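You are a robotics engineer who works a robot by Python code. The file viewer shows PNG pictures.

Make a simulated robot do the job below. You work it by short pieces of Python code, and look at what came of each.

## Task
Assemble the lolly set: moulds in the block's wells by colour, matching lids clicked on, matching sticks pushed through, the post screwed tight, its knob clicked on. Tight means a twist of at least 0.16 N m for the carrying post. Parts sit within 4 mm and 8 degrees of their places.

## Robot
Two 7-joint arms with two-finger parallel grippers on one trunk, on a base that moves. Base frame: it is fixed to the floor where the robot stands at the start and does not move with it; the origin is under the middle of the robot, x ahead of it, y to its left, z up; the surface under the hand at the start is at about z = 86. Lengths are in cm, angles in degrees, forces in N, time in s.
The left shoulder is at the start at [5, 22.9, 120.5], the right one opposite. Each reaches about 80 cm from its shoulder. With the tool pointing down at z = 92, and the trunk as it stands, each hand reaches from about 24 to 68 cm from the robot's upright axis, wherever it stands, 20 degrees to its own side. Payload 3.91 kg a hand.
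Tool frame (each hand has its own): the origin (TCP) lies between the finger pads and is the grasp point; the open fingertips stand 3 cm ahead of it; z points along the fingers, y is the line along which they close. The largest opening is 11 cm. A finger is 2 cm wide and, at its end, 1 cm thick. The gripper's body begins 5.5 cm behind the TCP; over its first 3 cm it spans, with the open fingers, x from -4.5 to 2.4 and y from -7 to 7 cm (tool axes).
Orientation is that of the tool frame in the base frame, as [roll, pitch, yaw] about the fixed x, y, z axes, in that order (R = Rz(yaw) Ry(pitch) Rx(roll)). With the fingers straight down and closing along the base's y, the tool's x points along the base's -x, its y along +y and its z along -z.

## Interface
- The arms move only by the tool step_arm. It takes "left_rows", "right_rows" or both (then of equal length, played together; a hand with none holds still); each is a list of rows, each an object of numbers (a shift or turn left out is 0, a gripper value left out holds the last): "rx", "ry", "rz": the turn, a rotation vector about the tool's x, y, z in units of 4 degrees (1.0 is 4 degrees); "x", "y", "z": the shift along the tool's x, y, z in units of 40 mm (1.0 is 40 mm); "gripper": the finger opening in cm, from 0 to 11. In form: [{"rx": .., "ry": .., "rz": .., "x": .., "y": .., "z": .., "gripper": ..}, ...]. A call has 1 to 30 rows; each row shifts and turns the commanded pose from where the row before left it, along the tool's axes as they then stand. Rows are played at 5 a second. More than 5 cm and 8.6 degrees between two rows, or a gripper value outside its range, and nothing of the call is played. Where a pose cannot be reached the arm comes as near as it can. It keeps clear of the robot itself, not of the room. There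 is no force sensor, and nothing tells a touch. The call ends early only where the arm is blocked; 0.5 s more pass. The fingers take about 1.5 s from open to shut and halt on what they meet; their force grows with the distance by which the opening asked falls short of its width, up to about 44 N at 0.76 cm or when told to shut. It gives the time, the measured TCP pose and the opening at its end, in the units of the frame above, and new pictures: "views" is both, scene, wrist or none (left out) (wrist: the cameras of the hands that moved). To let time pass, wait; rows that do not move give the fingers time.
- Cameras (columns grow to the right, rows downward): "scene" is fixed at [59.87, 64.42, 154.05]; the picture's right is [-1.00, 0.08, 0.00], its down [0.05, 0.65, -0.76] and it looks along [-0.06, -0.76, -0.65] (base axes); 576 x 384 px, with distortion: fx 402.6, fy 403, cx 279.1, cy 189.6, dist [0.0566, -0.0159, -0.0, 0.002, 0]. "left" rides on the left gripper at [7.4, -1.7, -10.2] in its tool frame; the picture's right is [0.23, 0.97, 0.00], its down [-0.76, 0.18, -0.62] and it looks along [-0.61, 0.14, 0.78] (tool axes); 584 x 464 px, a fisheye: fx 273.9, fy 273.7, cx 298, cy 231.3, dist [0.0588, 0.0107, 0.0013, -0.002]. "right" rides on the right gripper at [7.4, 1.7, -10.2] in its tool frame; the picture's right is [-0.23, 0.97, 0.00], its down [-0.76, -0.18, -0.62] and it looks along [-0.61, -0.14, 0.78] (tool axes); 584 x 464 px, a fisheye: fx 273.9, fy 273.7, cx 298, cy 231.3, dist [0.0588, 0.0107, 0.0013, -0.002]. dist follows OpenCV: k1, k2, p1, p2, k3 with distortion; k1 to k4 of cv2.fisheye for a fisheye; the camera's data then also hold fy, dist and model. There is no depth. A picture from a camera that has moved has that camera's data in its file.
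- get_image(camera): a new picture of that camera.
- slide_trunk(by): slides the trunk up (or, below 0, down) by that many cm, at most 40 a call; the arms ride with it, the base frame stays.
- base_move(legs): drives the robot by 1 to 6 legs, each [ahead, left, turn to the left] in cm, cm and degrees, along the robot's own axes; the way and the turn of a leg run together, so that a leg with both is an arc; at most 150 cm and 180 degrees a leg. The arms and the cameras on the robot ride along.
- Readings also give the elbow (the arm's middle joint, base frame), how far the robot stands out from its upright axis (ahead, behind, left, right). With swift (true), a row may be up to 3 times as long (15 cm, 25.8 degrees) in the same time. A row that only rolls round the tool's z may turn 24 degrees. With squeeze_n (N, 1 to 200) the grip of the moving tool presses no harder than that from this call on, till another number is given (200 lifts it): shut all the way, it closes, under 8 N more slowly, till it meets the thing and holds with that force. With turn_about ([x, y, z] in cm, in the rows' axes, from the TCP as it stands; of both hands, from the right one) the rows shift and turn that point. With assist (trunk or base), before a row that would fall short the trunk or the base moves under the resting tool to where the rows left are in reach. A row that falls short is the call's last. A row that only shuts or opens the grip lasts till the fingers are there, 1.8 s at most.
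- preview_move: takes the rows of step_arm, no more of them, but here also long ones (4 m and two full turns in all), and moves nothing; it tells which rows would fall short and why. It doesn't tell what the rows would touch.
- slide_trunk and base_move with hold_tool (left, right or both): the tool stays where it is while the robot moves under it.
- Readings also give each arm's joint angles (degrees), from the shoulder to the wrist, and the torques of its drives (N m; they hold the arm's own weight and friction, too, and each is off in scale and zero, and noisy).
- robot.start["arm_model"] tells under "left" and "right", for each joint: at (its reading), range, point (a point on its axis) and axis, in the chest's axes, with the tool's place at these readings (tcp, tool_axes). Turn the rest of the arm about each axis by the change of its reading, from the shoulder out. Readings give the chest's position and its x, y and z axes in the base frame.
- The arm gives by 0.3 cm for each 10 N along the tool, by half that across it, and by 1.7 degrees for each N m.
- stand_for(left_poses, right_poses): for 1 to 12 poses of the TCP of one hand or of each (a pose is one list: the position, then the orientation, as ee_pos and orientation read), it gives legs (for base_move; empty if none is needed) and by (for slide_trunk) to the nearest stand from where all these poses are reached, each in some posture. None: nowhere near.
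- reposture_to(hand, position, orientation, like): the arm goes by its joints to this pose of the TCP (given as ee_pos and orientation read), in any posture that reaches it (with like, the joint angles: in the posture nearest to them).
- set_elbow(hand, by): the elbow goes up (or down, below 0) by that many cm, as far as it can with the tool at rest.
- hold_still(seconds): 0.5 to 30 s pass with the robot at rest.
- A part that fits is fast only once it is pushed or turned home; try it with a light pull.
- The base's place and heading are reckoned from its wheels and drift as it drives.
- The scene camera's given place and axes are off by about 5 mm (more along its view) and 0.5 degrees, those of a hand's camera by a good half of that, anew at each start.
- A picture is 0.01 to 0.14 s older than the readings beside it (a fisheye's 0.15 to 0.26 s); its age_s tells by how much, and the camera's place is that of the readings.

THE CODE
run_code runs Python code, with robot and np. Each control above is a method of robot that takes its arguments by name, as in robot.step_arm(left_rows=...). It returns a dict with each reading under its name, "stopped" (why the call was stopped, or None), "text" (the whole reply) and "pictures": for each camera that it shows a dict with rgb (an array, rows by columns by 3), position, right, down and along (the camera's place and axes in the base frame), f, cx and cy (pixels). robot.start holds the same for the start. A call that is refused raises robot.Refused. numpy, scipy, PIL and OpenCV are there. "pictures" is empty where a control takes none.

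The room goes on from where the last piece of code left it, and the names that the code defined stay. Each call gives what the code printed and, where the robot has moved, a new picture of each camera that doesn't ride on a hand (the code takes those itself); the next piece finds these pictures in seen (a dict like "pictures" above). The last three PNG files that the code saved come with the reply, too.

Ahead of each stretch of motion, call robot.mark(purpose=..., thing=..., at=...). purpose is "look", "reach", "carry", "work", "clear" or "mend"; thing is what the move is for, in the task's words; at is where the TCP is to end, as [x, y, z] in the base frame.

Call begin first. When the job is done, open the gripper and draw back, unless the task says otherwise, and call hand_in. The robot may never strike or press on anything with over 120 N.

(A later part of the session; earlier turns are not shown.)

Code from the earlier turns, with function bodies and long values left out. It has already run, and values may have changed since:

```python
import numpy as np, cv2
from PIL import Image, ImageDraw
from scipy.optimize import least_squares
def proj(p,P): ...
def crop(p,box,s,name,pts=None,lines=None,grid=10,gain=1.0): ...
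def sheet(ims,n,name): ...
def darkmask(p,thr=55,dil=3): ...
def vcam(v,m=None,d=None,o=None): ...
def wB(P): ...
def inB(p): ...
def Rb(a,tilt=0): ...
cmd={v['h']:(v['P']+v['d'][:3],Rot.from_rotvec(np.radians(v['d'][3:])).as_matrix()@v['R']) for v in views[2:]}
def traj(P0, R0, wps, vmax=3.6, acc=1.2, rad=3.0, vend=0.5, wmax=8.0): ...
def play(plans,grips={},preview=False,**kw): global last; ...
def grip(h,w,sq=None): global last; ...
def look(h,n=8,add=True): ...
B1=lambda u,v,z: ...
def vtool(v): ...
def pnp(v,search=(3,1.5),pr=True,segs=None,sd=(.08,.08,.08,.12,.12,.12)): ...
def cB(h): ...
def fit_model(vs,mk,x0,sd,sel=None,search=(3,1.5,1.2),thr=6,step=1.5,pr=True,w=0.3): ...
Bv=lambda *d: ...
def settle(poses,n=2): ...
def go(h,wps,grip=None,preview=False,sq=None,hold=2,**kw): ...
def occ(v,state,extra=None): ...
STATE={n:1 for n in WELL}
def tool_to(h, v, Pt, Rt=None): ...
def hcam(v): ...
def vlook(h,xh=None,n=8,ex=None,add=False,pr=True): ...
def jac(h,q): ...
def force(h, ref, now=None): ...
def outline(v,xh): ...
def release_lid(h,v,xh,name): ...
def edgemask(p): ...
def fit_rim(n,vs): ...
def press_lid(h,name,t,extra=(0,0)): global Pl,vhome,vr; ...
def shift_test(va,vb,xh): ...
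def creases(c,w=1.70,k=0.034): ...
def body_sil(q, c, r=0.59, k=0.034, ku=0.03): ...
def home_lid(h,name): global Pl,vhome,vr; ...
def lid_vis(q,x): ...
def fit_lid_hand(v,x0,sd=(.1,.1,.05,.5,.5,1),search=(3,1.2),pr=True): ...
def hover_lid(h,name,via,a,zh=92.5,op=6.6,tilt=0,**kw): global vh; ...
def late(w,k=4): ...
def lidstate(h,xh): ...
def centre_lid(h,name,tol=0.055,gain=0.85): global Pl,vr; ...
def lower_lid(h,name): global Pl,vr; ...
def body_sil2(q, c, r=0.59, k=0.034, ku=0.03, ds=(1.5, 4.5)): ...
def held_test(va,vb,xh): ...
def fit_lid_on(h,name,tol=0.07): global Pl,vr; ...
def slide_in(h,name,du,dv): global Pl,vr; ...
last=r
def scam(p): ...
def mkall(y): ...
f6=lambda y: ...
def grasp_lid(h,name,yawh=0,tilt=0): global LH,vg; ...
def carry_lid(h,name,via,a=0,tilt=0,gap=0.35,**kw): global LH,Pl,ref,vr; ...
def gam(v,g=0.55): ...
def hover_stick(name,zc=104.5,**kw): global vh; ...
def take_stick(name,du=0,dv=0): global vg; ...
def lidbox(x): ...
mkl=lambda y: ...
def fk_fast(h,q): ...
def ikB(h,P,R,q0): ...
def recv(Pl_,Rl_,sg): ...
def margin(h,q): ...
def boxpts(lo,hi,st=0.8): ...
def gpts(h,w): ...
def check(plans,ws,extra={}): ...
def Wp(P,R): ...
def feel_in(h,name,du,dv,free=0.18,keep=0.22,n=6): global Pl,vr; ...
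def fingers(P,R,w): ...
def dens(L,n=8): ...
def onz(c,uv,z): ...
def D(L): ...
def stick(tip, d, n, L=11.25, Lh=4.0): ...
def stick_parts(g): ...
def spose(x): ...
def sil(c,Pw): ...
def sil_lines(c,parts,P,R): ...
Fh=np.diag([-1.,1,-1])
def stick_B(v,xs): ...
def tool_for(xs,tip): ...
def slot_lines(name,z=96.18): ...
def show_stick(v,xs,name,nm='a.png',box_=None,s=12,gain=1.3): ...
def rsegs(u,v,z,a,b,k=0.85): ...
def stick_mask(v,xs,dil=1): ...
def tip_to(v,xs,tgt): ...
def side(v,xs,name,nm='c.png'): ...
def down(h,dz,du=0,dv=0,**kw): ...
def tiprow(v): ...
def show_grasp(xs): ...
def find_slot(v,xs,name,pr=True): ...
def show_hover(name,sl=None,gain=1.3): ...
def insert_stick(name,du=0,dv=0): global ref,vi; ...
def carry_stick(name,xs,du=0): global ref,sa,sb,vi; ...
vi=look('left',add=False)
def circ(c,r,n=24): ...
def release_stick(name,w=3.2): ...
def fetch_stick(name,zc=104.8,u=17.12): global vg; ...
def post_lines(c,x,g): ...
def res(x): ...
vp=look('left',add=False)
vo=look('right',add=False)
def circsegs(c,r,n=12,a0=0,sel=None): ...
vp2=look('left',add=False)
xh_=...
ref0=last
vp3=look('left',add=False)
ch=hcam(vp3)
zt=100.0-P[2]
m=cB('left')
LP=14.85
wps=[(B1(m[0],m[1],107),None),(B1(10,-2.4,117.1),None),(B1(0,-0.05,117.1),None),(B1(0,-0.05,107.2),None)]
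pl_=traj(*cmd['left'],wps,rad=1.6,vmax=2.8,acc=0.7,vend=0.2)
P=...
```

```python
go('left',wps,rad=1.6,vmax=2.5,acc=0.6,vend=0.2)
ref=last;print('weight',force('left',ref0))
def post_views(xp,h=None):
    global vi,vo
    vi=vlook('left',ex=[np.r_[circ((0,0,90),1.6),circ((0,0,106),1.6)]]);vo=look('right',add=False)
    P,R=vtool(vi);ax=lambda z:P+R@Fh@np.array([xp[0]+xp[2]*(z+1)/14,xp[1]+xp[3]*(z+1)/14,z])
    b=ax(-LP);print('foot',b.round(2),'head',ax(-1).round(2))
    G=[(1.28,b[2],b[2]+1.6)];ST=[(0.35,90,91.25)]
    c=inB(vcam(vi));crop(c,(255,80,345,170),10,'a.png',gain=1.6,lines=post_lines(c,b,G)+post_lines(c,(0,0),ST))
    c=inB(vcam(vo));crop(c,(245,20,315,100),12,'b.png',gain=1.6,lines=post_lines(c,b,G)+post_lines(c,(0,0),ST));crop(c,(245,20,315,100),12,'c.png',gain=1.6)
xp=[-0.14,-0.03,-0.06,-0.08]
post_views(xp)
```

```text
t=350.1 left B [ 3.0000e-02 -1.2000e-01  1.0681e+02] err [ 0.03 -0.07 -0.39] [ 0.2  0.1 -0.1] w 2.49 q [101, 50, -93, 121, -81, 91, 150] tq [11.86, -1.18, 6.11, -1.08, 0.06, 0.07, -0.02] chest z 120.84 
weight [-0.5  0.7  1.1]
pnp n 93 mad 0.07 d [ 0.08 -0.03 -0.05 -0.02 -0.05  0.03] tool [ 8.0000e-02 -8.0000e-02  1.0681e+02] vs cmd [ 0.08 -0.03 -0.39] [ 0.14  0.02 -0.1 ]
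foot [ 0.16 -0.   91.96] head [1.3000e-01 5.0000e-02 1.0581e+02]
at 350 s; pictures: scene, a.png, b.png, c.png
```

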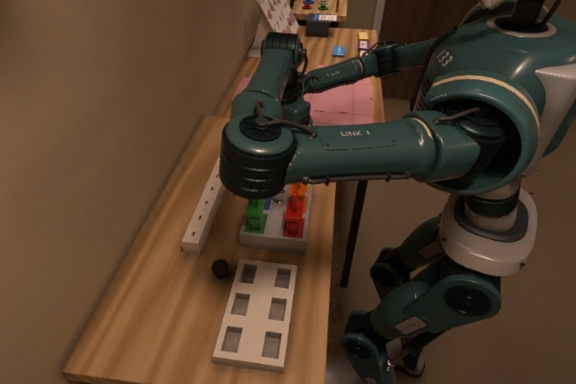

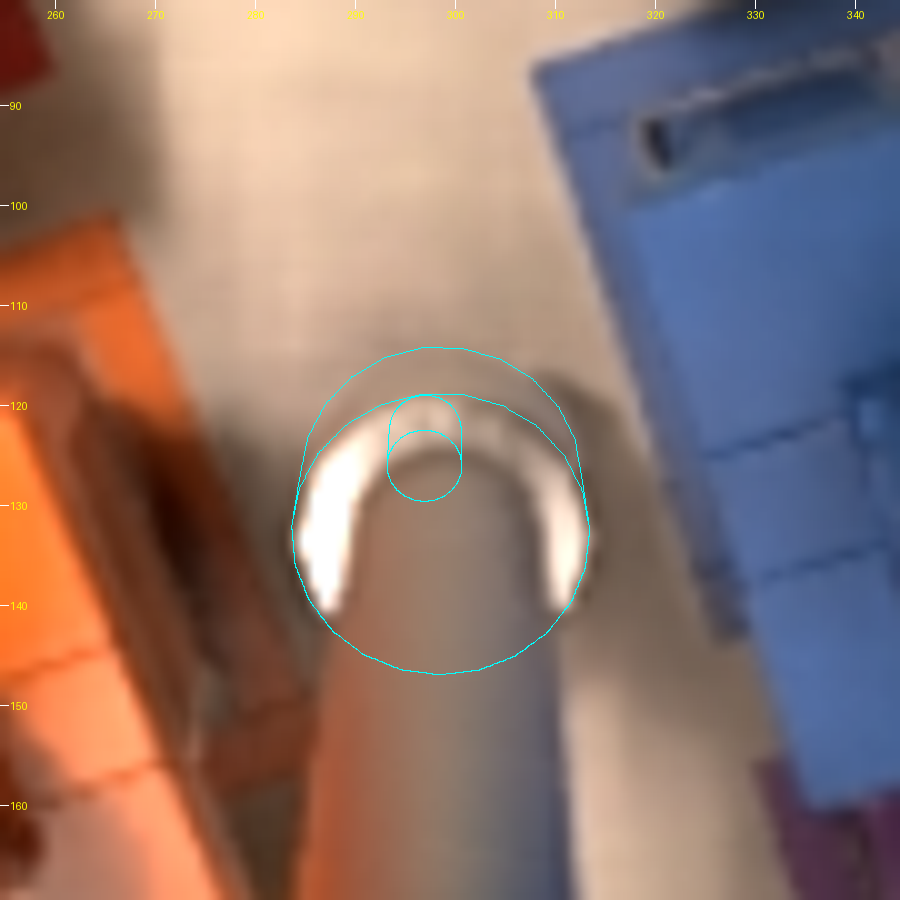

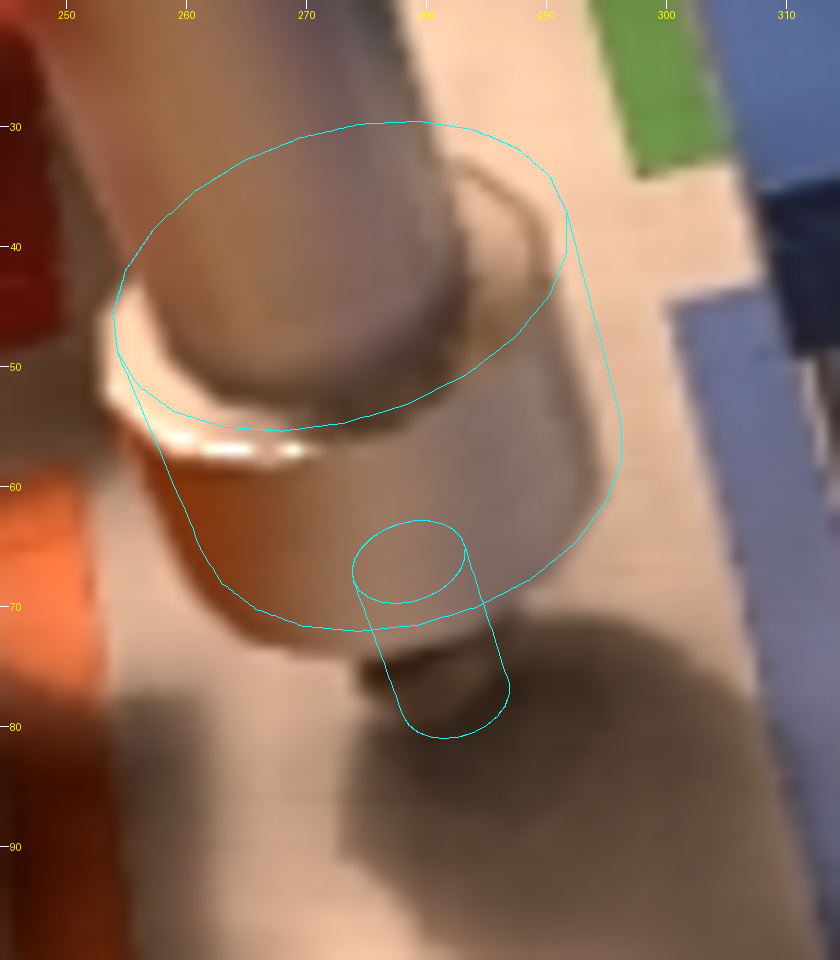

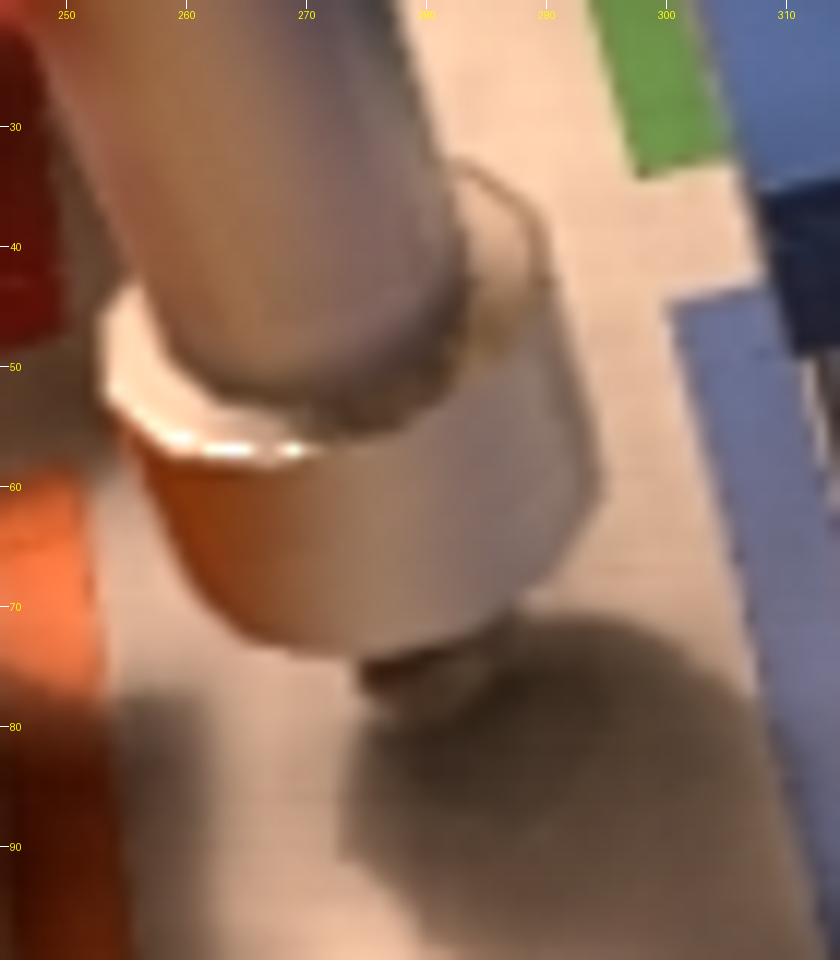

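```python
def rview():
    v=look('right',add=False);v['sd']=np.array([.1,.1,.1,.15,.15,.15]);c=inB(vcam(v));P,R=vtool(v)
    G=gpts('right',0.1);G=G[G[:,2]>-5.5]
    v['mask']=occ(v,STATE,[np.r_[circ((0,0,90),1.7),circ((0,0,104),1.7)],G@R.T+P]);pnp(v);return v
vo=rview()
cr=inB(vcam(vo));cl=inB(vcam(vi))
R_top=[(253,46),(253,52.5),(258,57),(267,58.3),(290,39),(288,35.5),(283,32.8)]
R_bot=[(260.5,68.5),(265,73),(273,74.5),(282,72.5),(290,68),(294.5,60.5)]
L_top=[(284.3,134),(286,127),(290,122),(298,119.8),(306,121.5),(311,126.5),(313.2,133)]
def res(x):
    o=[]
    for c,pts,z in((cr,R_top,x[2]+x[4]),(cr,R_bot,x[2]),(cl,L_top,x[2]+x[4])):
        for p in pts:
            q=onz(c,p,z);o.append((np.hypot(q[0]-x[0],q[1]-x[1])-x[3])*274/np.linalg.norm(q-c['position']))
    return np.array(o)
s=least_squares(res,[0,0,92,1.28,1.6]);print(s.x.round(2),s.fun.std().round(2));ft=s.x
crop(cr,(245,20,315,100),12,'b.png',gain=2.2,lines=post_lines(cr,ft,[(ft[3],ft[2],ft[2]+ft[4])])+post_lines(cr,(0,0),[(0.35,90,91.25)]))
```

```text
pnp n 87 mad 0.14 d [ 0.11 -0.08 -0.09 -0.01 -0.04 -0.16] tool [  0.17 -12.3   94.05] vs cmd [ 0.17 -0.1   0.05] [ 0.39 -0.05 -0.18]
[ 0.16 -0.13 91.76  1.28  1.59] 0.31
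at 350 s; pictures: b.png
```

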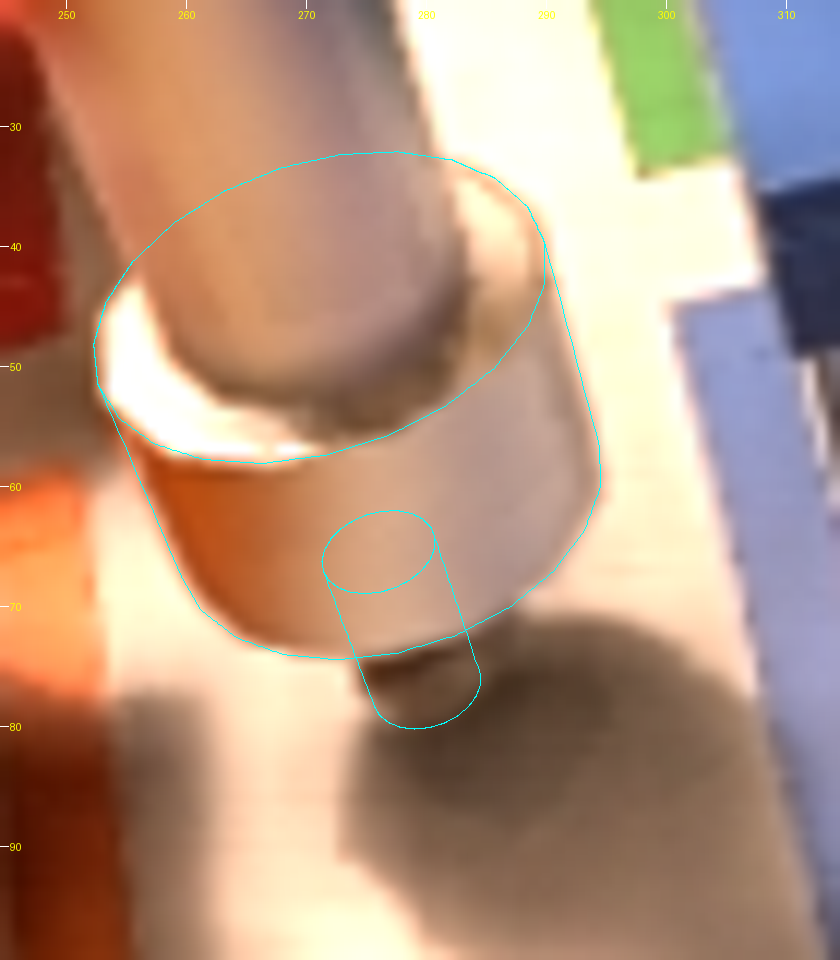

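```python
refR=last
robot.mark(purpose='work',thing='carrying post',at=B1(0,0,105.2).round(1).tolist())
pr_=traj(*cmd['right'],[(B1(0,-11.8,92.9),None),(B1(0,-11.8,92.1),None)],vmax=0.7,acc=0.3,vend=0.15,rad=0.3)
pl_=traj(*cmd['left'],[(cmd['left'][0]+Bv(-0.09,0.09,-0.3),None)],vmax=0.15,acc=0.1,vend=0.05)
play({'right':settle(pr_),'left':settle(pl_)})
print('FR',force('right',refR),'FL',force('left',ref))
def arcs(c,r,z,angs,w=24):
    return [[[c[0]+r*np.cos(np.radians(a-w/2)),c[1]+r*np.sin(np.radians(a-w/2)),z],[c[0]+r*np.cos(np.radians(a+w/2)),c[1]+r*np.sin(np.radians(a+w/2)),z]] for a in angs]
def foot(x0,a=238,show=True):
    global vi,vo
    vi=vlook('left',ex=[np.r_[circ((0,0,90),1.6),circ((0,0,106),1.6)]]);vo=rview()
    cr=inB(vcam(vo));cl=inB(vcam(vi));ac=np.degrees(np.arctan2(*cl['position'][1::-1]))
    def mk(x):
        S=arcs(x,1.28,x[2],[-165,-140,-115,-65,-40,-15])+arcs(x,1.28,x[2]+1.6,[15,40,170,195])
        S+=[[[x[0]+1.27*np.cos(t),x[1]+1.27*np.sin(t),x[2]+.2],[x[0]+1.27*np.cos(t),x[1]+1.27*np.sin(t),x[2]+1.4]] for t in np.radians([2,172])]
        return np.array(S+arcs(x,1.28,x[2]+1.6,ac+np.array([-95,-70,-45,-20,20,45,70,95])))
    z0=darkmask(vo['p'])&False
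    x=fit_model([(cr,z0),(cl,z0)],mk,x0,[.3,.3,.3],sel=[list(range(12)),list(range(12,20))],search=(2.5,1.5,1.2),thr=4,step=1.0)
    px=proj(cr,np.array([x]))[0].astype(int)
    crop(cr,(px[0]-35,px[1]-45,px[0]+35,px[1]+30),9,'t.png',gain=1.8,lines=post_lines(cr,x,[(1.28,x[2],x[2]+1.6)])+post_lines(cr,(0,0),[(0.35,90,91.25)]));i1=Image.open('t.png').copy()
    crop(cl,(268,100,330,165),10,'t.png',gain=1.6,lines=post_lines(cl,x,[(1.28,x[2],x[2]+1.6)]));sheet([i1,Image.open('t.png').copy()],2,'t.png')
    return x
ft=foot([0,0,91.45])
```

```text
t=351.8 right B [-3.000e-02 -1.176e+01  9.285e+01] err [-0.03  0.04  0.75] [ 1.3 -0.4 -0.2] w 0.01 q [59, 22, -76, 86, -75, 59, -63] tq [7.0, 2.2, 2.47, -0.7, -0.76, 0.87, -0.11] chest z 120.86 
t=351.8 left B [-2.1000e-01  6.0000e-02  1.0648e+02] err [-0.12  0.02 -0.42] [ 0.2 -0.  -0.1] w 2.52 q [100, 50, -93, 122, -82, 91, 150] tq [11.61, -0.5, 6.17, -0.99, 0.02, 0.05, -0.03] chest z 120.86 
FR [ 2.   2.  11.5] FL [-0.1 -0.1  0. ]
pnp n 89 mad 0.06 d [ 0.14 -0.04 -0.07 -0.03 -0.04 -0.01] tool [-1.1000e-01  5.0000e-02  1.0651e+02] vs cmd [-0.02  0.01 -0.39] [ 0.17 -0.03 -0.13]
pnp n 85 mad 0.17 d [-0.   -0.09 -0.1  -0.03 -0.09 -0.21] tool [ 5.000e-02 -1.187e+01  9.277e+01] vs cmd [ 0.05 -0.07  0.67] [ 1.23 -0.5  -0.42]
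fit [-1.000e-02  2.000e-02  9.144e+01] [90, 52] [np.float64(0.15), np.float64(0.56)]
at 352 s; pictures: scene, t.png
```

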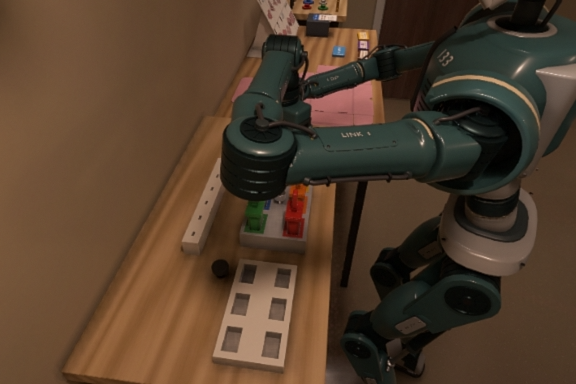

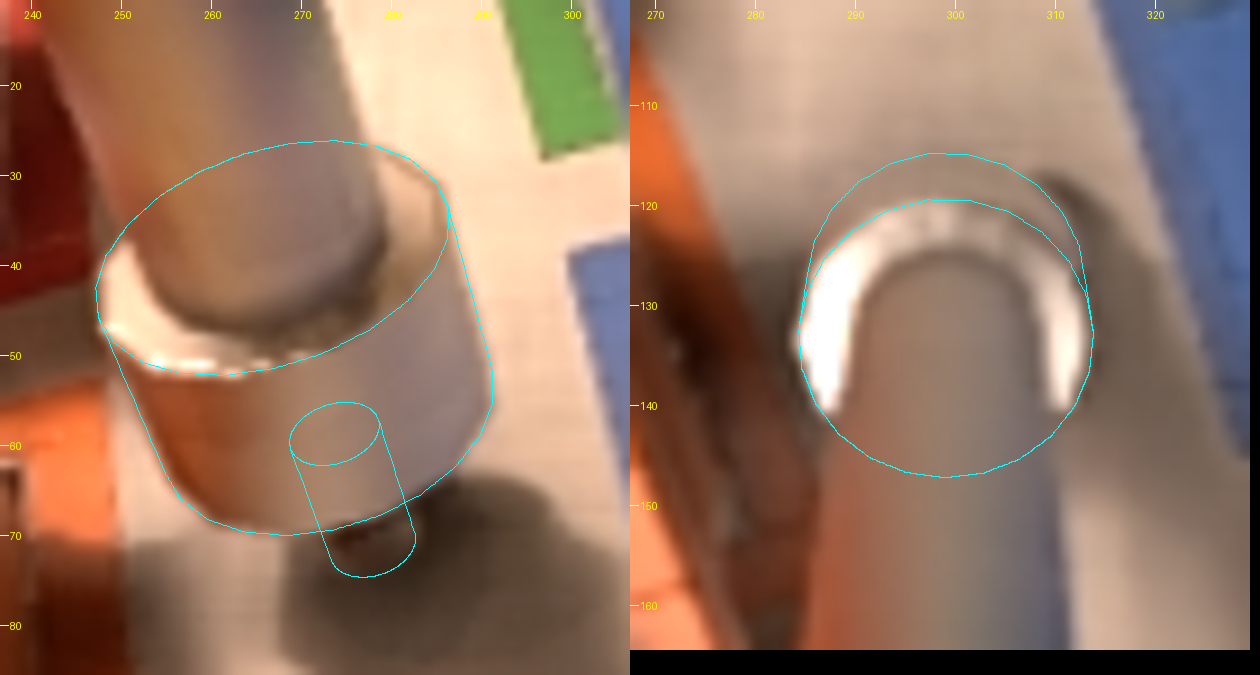

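```python
ref=last
down('left',0.6,vmax=0.25,acc=0.2,vend=0.1)
ft=foot([0,0,90.9])
```

```text
t=353.7 left B [ -0.13   0.2  105.98] err [-0.04  0.16 -0.32] [-0.1 -0.1 -0.1] w 2.52 q [100, 50, -93, 122, -82, 90, 150] tq [10.76, 0.16, 5.68, -0.79, -0.11, 0.56, -0.05] chest z 120.86 
F [-0.3 -2.5  0.9]
pnp n 97 mad 0.06 d [ 0.11 -0.07 -0.16 -0.04 -0.05  0.01] tool [-1.0000e-01  1.7000e-01  1.0595e+02] vs cmd [-0.01  0.13 -0.35] [-0.07 -0.1  -0.09]
pnp n 85 mad 0.14 d [ 0.01 -0.12 -0.07  0.02 -0.11 -0.09] tool [ 8.00e-02 -1.19e+01  9.28e+01] vs cmd [ 0.08 -0.1   0.7 ] [ 1.29 -0.5  -0.35]
fit [2.000e-02 8.000e-02 9.086e+01] [87, 51] [np.float64(0.16), np.float64(0.36)]
at 354 s; pictures: scene, t.png
```

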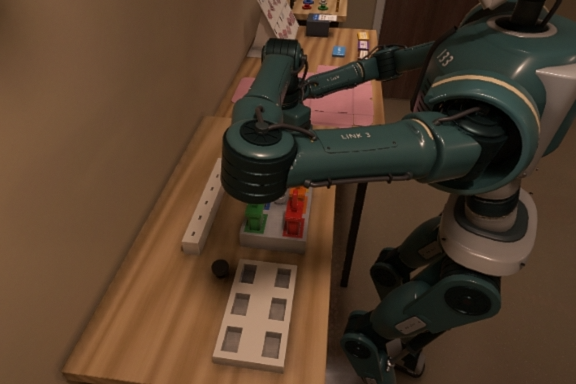

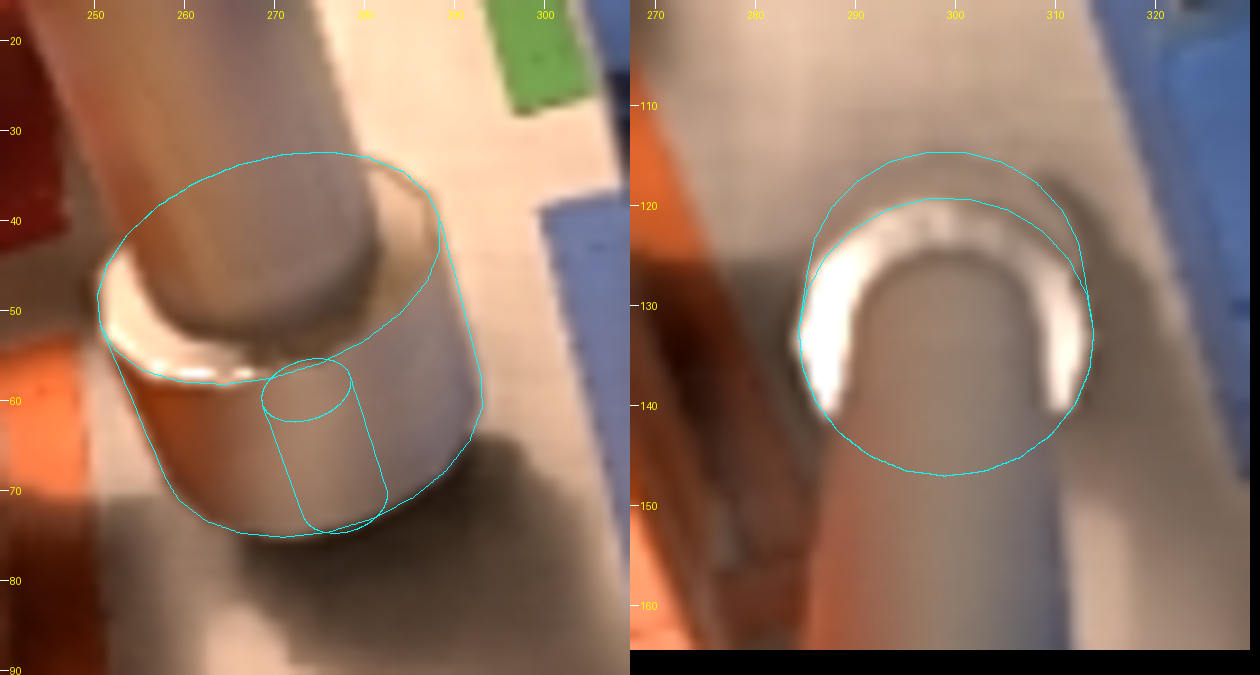

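```python
down('left',0.65,0,-0.1,vmax=0.25,acc=0.2,vend=0.1)
ft=foot([0,0,90.45])
```

```text
t=355.0 left B [ -0.11   0.15 105.5 ] err [-0.02  0.21 -0.15] [ 0.1 -0.1 -0.1] w 2.5 q [99, 50, -93, 122, -83, 90, 150] tq [8.72, -0.34, 3.56, -0.26, 0.21, 0.54, 0.03] chest z 120.86 
F [ 1.1 -2.5  7.7]
pnp n 98 mad 0.07 d [ 0.1  -0.09 -0.09 -0.06 -0.06 -0.01] tool [-3.0000e-02  3.0000e-02  1.0562e+02] vs cmd [ 0.06  0.09 -0.03] [ 0.06 -0.15 -0.11]
pnp n 83 mad 0.14 d [-0.   -0.13 -0.06  0.01 -0.1  -0.19] tool [ 5.000e-02 -1.193e+01  9.280e+01] vs cmd [ 0.05 -0.13  0.7 ] [ 1.29 -0.5  -0.41]
fit [1.000e-02 2.000e-02 9.051e+01] [87, 50] [np.float64(0.25), np.float64(0.41)]
at 355 s; pictures: scene, t.png
```

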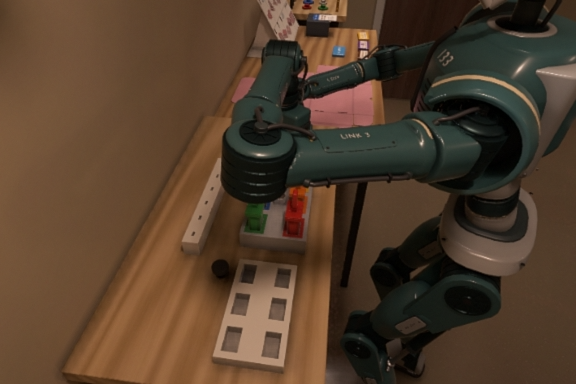

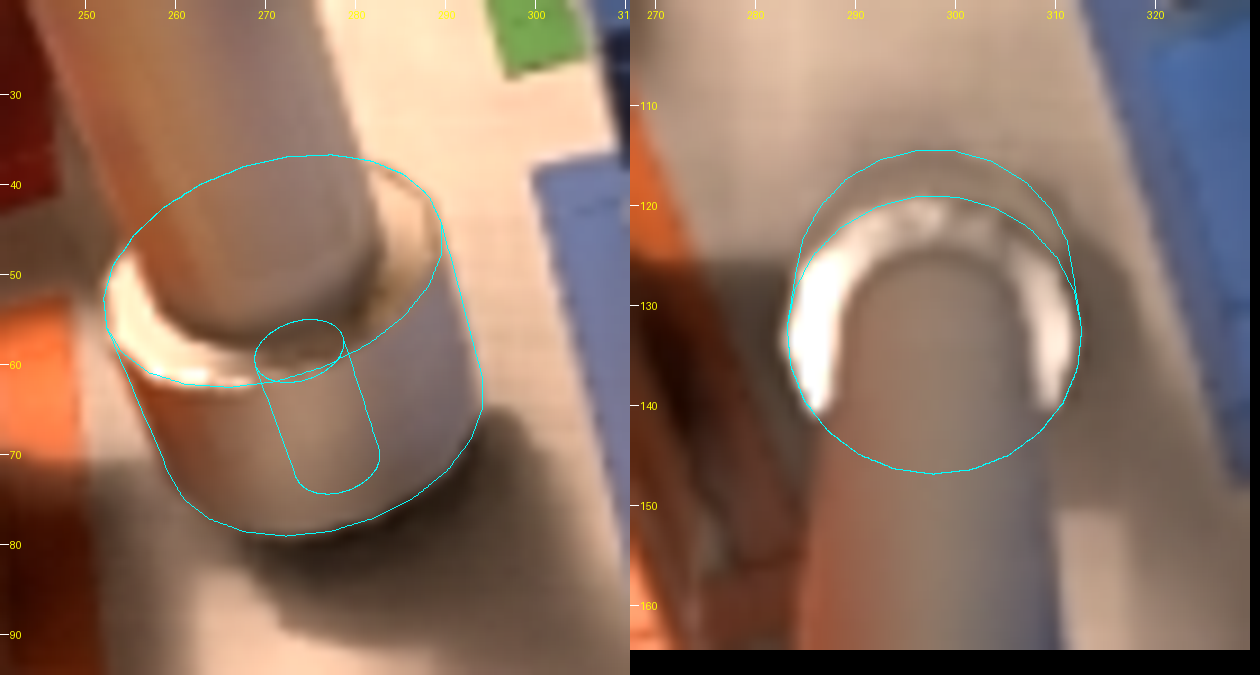

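```python
AP=238.0
def twist(deg,feed=0,du=0,dv=0,w=8.4,sq=None,hold=1,g=None):
    global AP
    n=int(np.ceil(abs(deg)/w+0.7));st=np.ones(n);st[0]=0.6;st[-1]=0.7 if n>1 else st[-1];s=np.cumsum(st)/st.sum()
    P0=cmd['left'][0];pl=[(P0+Bv(du*min(1,k*n/3),dv*min(1,k*n/3),-feed*k),Rb(AP-deg*k)) for k in s]
    play({'left':settle(pl,hold)},{'left':g},**({} if sq is None else dict(squeeze_n=sq)));AP-=deg
    print('a',AP,'F',force('left',ref),'t7',round(last['left_joint torques'][6],3),'FR',force('right',refR))
robot.mark(purpose='work',thing='carrying post',at=B1(0,0,105.1).round(1).tolist())
twist(120,0.08,0.04,-0.1,sq=17,hold=0,g=0)
ft=foot([0,0,90.4])
```

```text
t=358.4 left B [-4.0000e-02  0.0000e+00  1.0547e+02] err [ 0.01  0.16 -0.1 ] [ 0.5 -0.3 -0.1] w 2.51 q [97, 50, -90, 122, -84, 93, 30] tq [8.06, -1.3, 3.99, -0.83, -0.35, -0.44, -0.08] chest z 120.68 
a 118.0 F [-1.3  2.8 10.2] t7 -0.08 FR [ 2.5  1.  11.9]
pnp n 36 mad 0.18 d [-0.25  0.1  -0.84  0.02  0.04 -0.36] tool [ -0.38   0.18 104.79] vs cmd [-0.33  0.34 -0.78] [ 0.55 -0.28 -0.52]
pnp n 81 mad 0.17 d [-0.   -0.12 -0.08 -0.02 -0.05 -0.18] tool [ 2.000e-02 -1.188e+01  9.279e+01] vs cmd [ 0.02 -0.08  0.69] [ 1.22 -0.51 -0.44]
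fit [-1.000e-02  6.000e-02  9.041e+01] [85, 27] [np.float64(0.24), np.float64(0.52)]
at 358 s; pictures: scene, t.png
```

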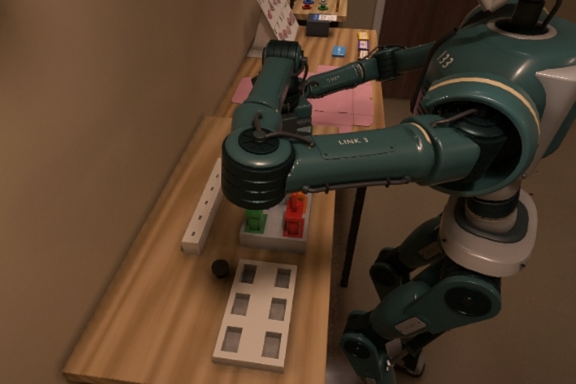

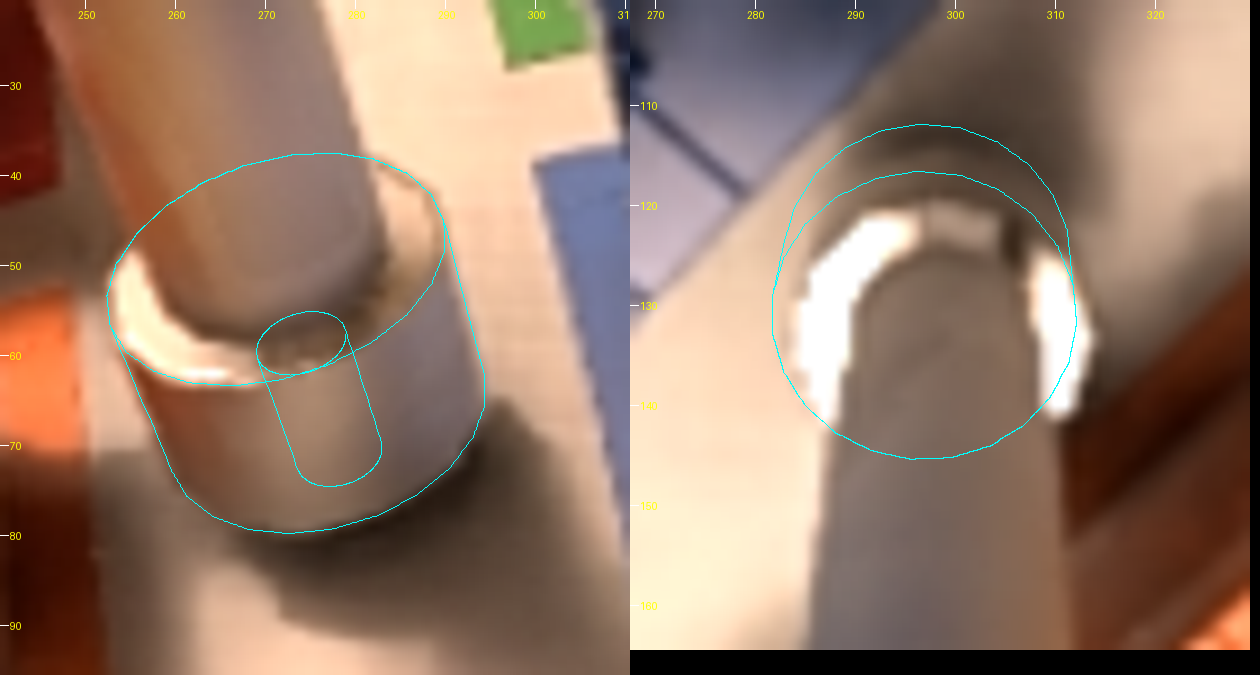

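```python
def footz(z0):
    global vo
    vo=rview();cr=inB(vcam(vo))
    mk=lambda y:np.array(arcs((0,0.02),1.27,y[0],[-150,-125,-100,-75,-50,-25])+arcs((0,0.02),1.27,y[0]+1.6,[30,55]))
    x=fit_model([(cr,darkmask(vo['p'])&False)],mk,[z0],[.3],search=(2.5,1.5,1.2),thr=4,step=1.0)
    crop(cr,(240,25,310,95),9,'t.png',gain=1.8,lines=post_lines(cr,(0,.02),[(1.27,x[0],x[0]+1.6)])+[circ((0,.02,90),1.27)]);i1=Image.open('t.png').copy()
    crop(cr,(240,25,310,95),9,'t.png',gain=1.8);sheet([i1,Image.open('t.png').copy()],2,'t.png')
    return x[0]
print(footz(90.45))
twist(194,0.08,-0.02,0.04,hold=1)
print(footz(90.35))
```

```text
pnp n 84 mad 0.16 d [-0.   -0.12 -0.08 -0.02 -0.06 -0.18] tool [ 2.000e-02 -1.188e+01  9.279e+01] vs cmd [ 0.02 -0.08  0.69] [ 1.21 -0.52 -0.43]
fit [90.44] [49] [np.float64(0.2)]
90.43751405011692
t=363.6 left B [-3.000e-02  1.000e-02  1.055e+02] err [0.04 0.13 0.01] [ 0.3 -0.3  0.1] w 2.51 q [93, 50, -85, 122, -85, 95, -164] tq [7.85, -0.3, 3.87, 0.33, 0.28, -0.15, -0.06] chest z 120.51 
a -76.0 F [2.2 0.7 8.8] t7 -0.06 FR [ 1.8  0.8 12.2]
pnp n 70 mad 0.22 d [-0.01 -0.12 -0.08  0.01 -0.12 -0.19] tool [ 4.000e-02 -1.190e+01  9.279e+01] vs cmd [ 0.04 -0.1   0.69] [ 1.26 -0.52 -0.38]
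fit [90.38] [49] [np.float64(0.12)]
90.38424534103315
at 364 s; pictures: scene, t.png
```

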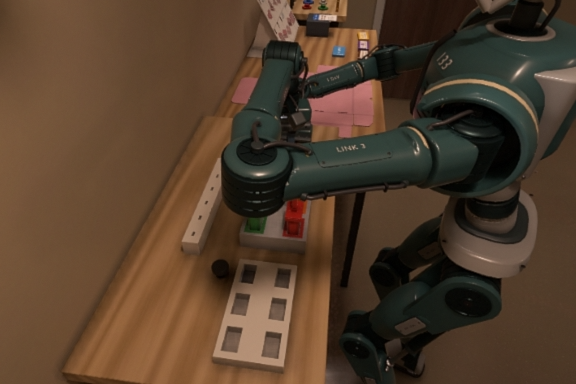

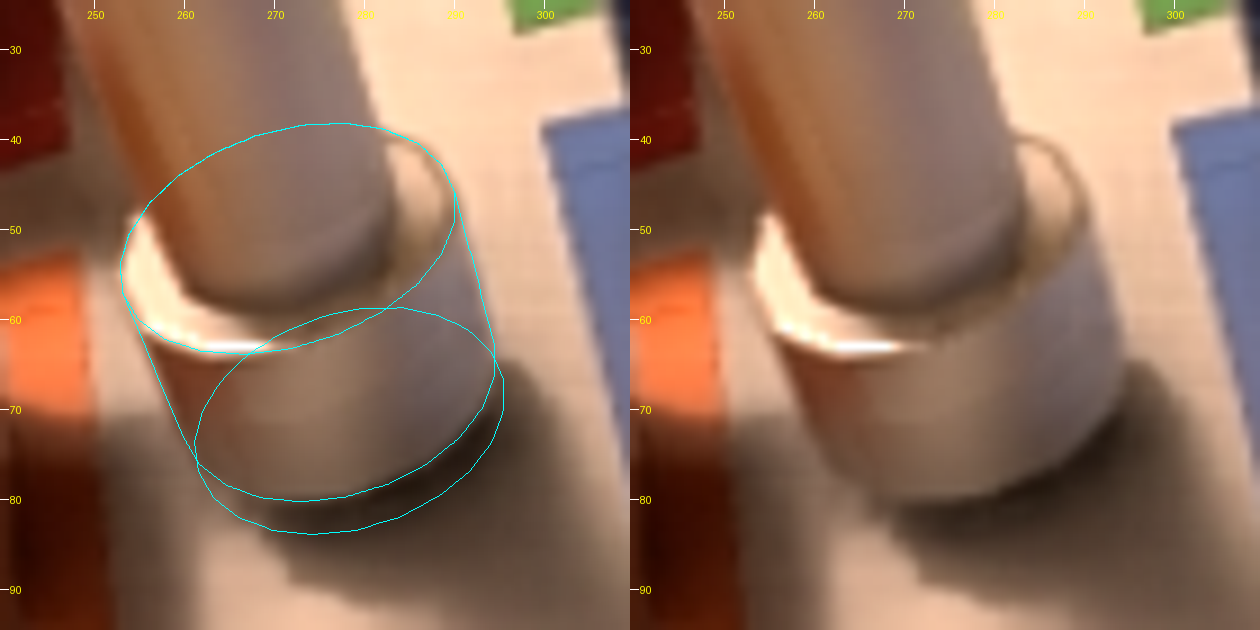

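```python
def regrip(deg=330,up=0.2,sq=17):
    global AP,ref
    grip('left',3.8)
    P0=cmd['left'][0]+[0,0,up];st=[6.,14]+[22.]*int((deg-40)//22);st+=[deg-sum(st)-6,6] if deg-sum(st)-6<=23 else [(deg-sum(st)-6)/2]*2+[6]
    pl=[(P0,Rb(AP+a)) for a in np.cumsum(st)]
    play({'left':settle(pl,1)});AP+=deg;ref=last
    grip('left',0,sq=sq);print('F',force('left',ref),'t7',last['left_joint torques'][6])
regrip()
print(footz(90.38))
vi=look('left',add=False);crop(hcam(vi),(250,100,350,260),6,'a.png',gain=1.8)
```

```text
t=364.3 left B [-8.0000e-02  1.8000e-01  1.0524e+02] err [-0.01  0.3  -0.25] [ 0.4  0.1 -0.2] w 3.81 q [92, 50, -86, 122, -85, 95, -164] tq [11.15, 0.05, 5.76, -0.42, 0.01, 0.03, -0.06] chest z 120.5 
t=368.0 left B [-1.700e-01  3.000e-02  1.054e+02] err [-0.1   0.15 -0.29] [ 0.5 -0.5  0.1] w 3.81 q [101, 50, -95, 122, -82, 90, 166] tq [10.31, -0.79, 5.56, -1.14, -0.03, 0.0, -0.07] chest z 120.61 
t=369.3 left B [-1.4000e-01  8.0000e-02  1.0537e+02] err [-0.07  0.2  -0.32] [ 0.2 -0.1 -0.3] w 2.53 q [101, 50, -95, 122, -82, 90, 165] tq [10.68, -1.07, 5.82, -0.42, 0.49, 0.18, -0.05] chest z 120.61 
F [ 2.7 -1.  -2.1] t7 -0.05
pnp n 84 mad 0.17 d [ 0.01 -0.12 -0.07  0.   -0.08 -0.09] tool [ 8.000e-02 -1.189e+01  9.279e+01] vs cmd [ 0.08 -0.09  0.69] [ 1.26 -0.47 -0.33]
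fit [90.38] [49] [np.float64(0.12)]
90.38312133149711
at 369 s; pictures: scene, t.png, a.png
```

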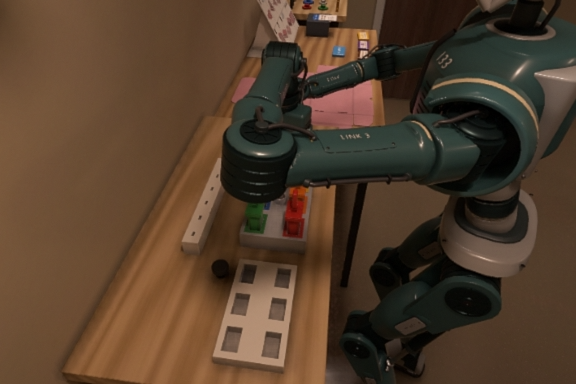

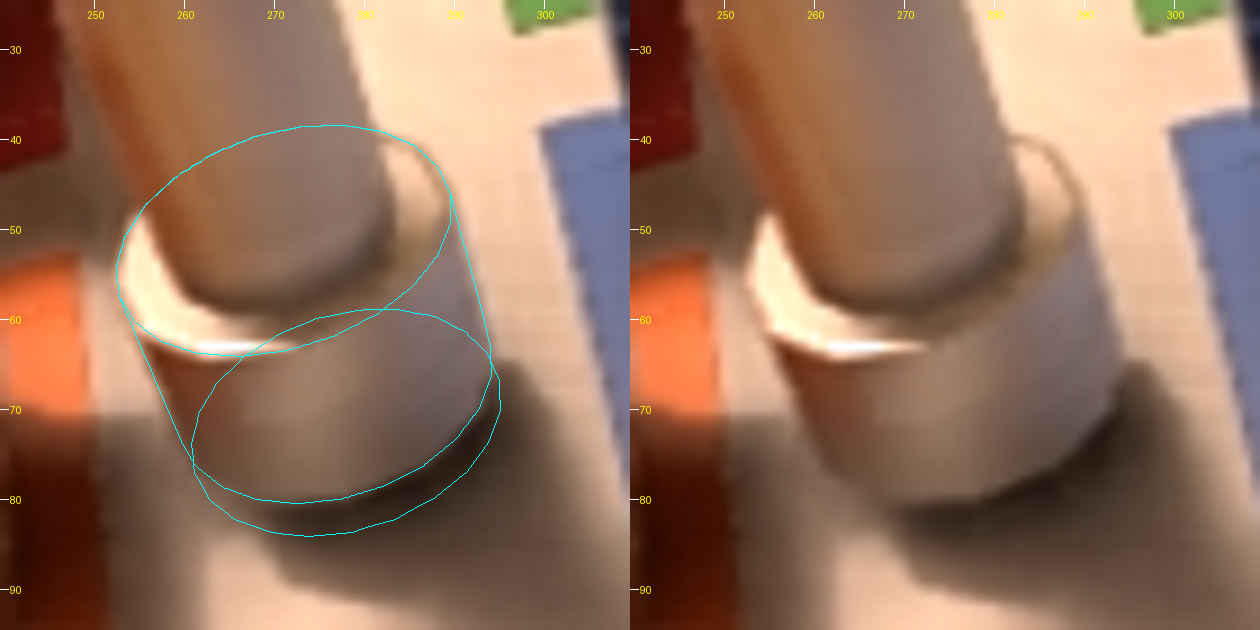

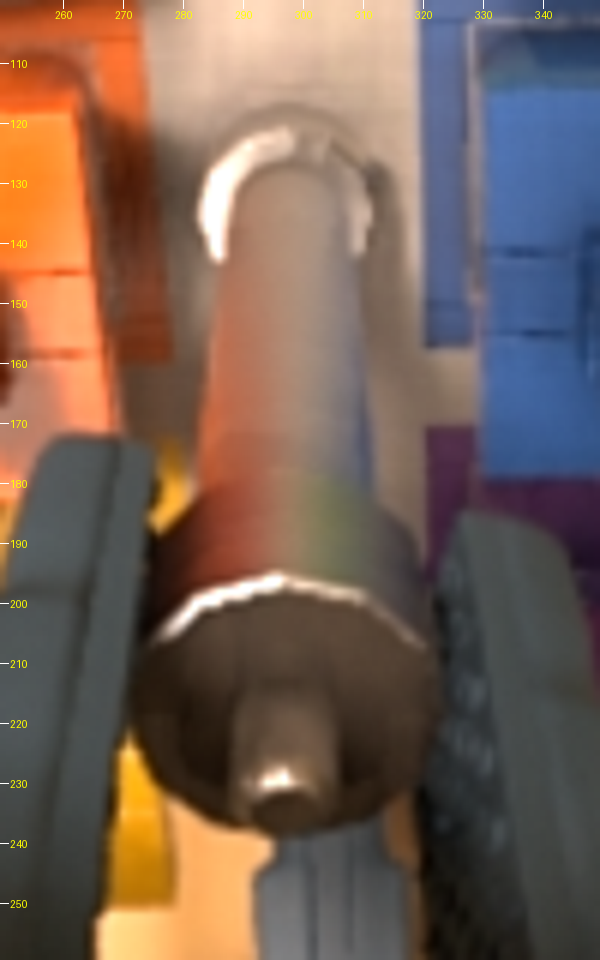

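```python
def stroke(chunks,feed,du=0,dv=0):
    for k,d in enumerate(chunks):
        twist(d,feed*d/sum(chunks)+(0.12 if k==0 else 0),du if k==0 else 0,dv if k==0 else 0,hold=0)
        if last['left_joint torques'][6]<-0.17: print('torque rose');return True
    return False
stroke([165,165],0.14,0.06,-0.03)
print(footz(90.27))
```

```text
t=373.9 left B [-9.0000e-02  2.0000e-02  1.0534e+02] err [-0.08  0.17 -0.16] [ 0.2 -0.2 -0.4] w 2.53 q [95, 50, -89, 122, -85, 93, 1] tq [8.9, -0.88, 4.6, -0.03, 0.13, -0.01, -0.09] chest z 120.84 
a 89.0 F [ 1.8 -0.   3.2] t7 -0.09 FR [ 1.5  1.2 12.3]
t=378.3 left B [-1.0000e-01  1.6000e-01  1.0515e+02] err [-0.09  0.31 -0.28] [ 0.2 -0.1 -0.3] w 2.53 q [91, 50, -85, 122, -86, 95, -164] tq [9.83, -1.7, 5.6, -0.41, 0.11, -0.51, -0.05] chest z 120.84 
a -76.0 F [1.4 2.6 1. ] t7 -0.05 FR [ 1.9  1.  12.5]
pnp n 76 mad 0.18 d [-0.01 -0.12 -0.07 -0.01 -0.1  -0.1 ] tool [ 4.000e-02 -1.188e+01  9.280e+01] vs cmd [ 0.04 -0.08  0.7 ] [ 1.22 -0.49 -0.34]
fit [90.27] [49] [np.float64(0.17)]
90.27478824934764
at 378 s; pictures: scene, t.png
```

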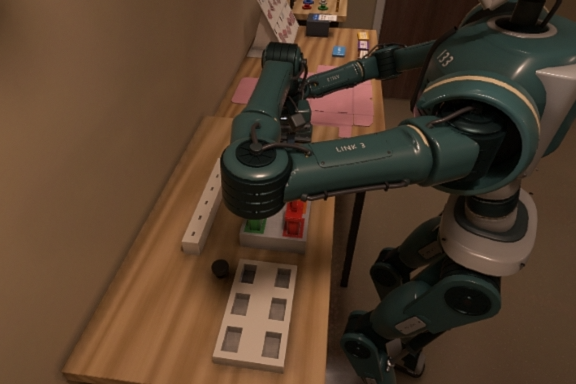

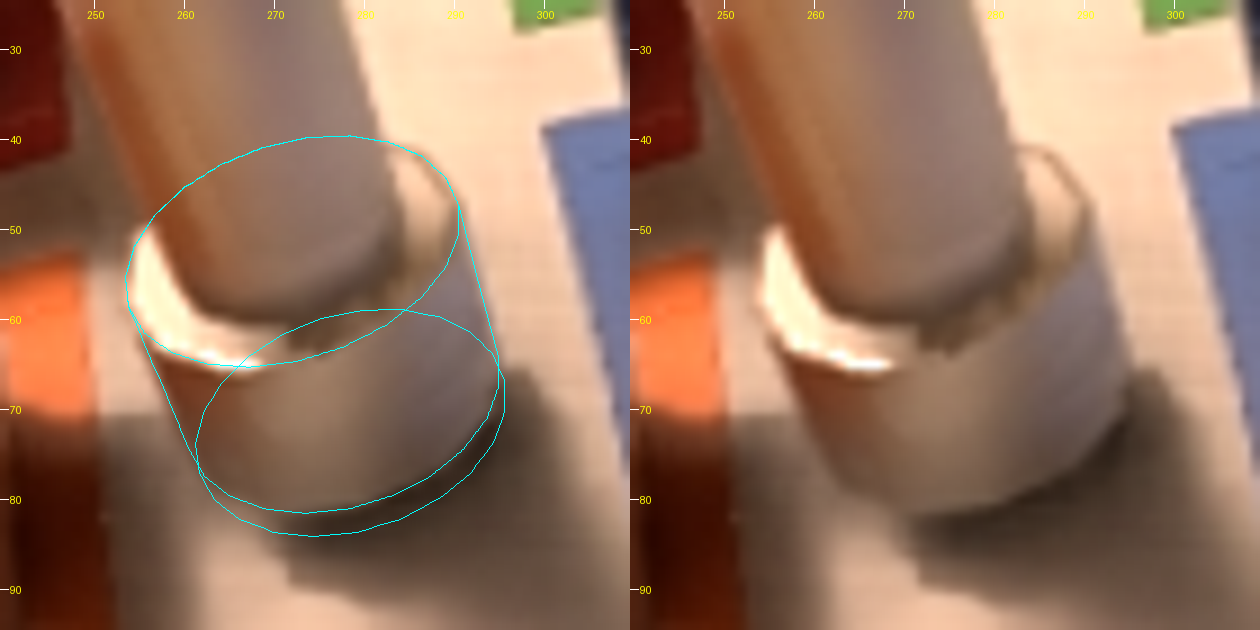

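```python
regrip(up=0.14)
stroke([165,165],0.12,0.02,0.0)
print(footz(90.16))
```

```text
t=378.9 left B [-1.600e-01  1.000e-02  1.051e+02] err [-0.15  0.16 -0.33] [ 0.3 -0.3 -0.5] w 3.82 q [91, 50, -85, 122, -86, 95, -164] tq [11.19, -0.17, 5.58, -0.05, 0.01, 0.01, 0.04] chest z 120.83 
t=382.7 left B [ -0.24   0.11 105.15] err [-0.23  0.26 -0.42] [ 0.4 -0.2 -0.2] w 3.82 q [100, 50, -94, 122, -83, 90, 166] tq [11.4, -0.23, 5.82, -0.72, 0.11, 0.12, -0.01] chest z 120.88 
t=383.8 left B [ -0.14  -0.   105.26] err [-0.13  0.15 -0.31] [ 0.5 -0.2 -0.1] w 2.56 q [100, 50, -94, 122, -83, 90, 166] tq [11.18, -0.45, 5.87, -1.15, -0.06, 0.13, -0.03] chest z 120.88 
F [-1.   0.2  0.4] t7 -0.03
t=388.4 left B [-4.0000e-02  3.1000e-01  1.0529e+02] err [-0.05  0.46 -0.1 ] [ 0.1 -0.2 -0.6] w 2.55 q [96, 50, -90, 122, -84, 92, 0] tq [10.74, -0.99, 6.32, -1.59, -0.59, -0.74, -0.08] chest z 120.58 
a 89.0 F [-3.3  4.8  2.3] t7 -0.08 FR [ 1.6  0.4 12.7]
t=392.9 left B [-6.0000e-02 -1.0000e-02  1.0509e+02] err [-0.07  0.14 -0.24] [ 0.3 -0.1 -0.5] w 2.52 q [94, 50, -87, 122, -85, 94, -164] tq [11.3, -0.08, 6.5, -0.96, -0.33, -0.39, -0.08] chest z 120.31 
a -76.0 F [-1.8  2.6 -0.1] t7 -0.08 FR [ 1.5  0.2 11.8]
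pnp n 85 mad 0.16 d [ 0.   -0.13 -0.07  0.   -0.08 -0.11] tool [ 7.000e-02 -1.191e+01  9.280e+01] vs cmd [ 0.07 -0.11  0.7 ] [ 1.23 -0.52 -0.35]
fit [90.16] [49] [np.float64(0.16)]
90.15882027683467
at 393 s; pictures: scene, t.png
```

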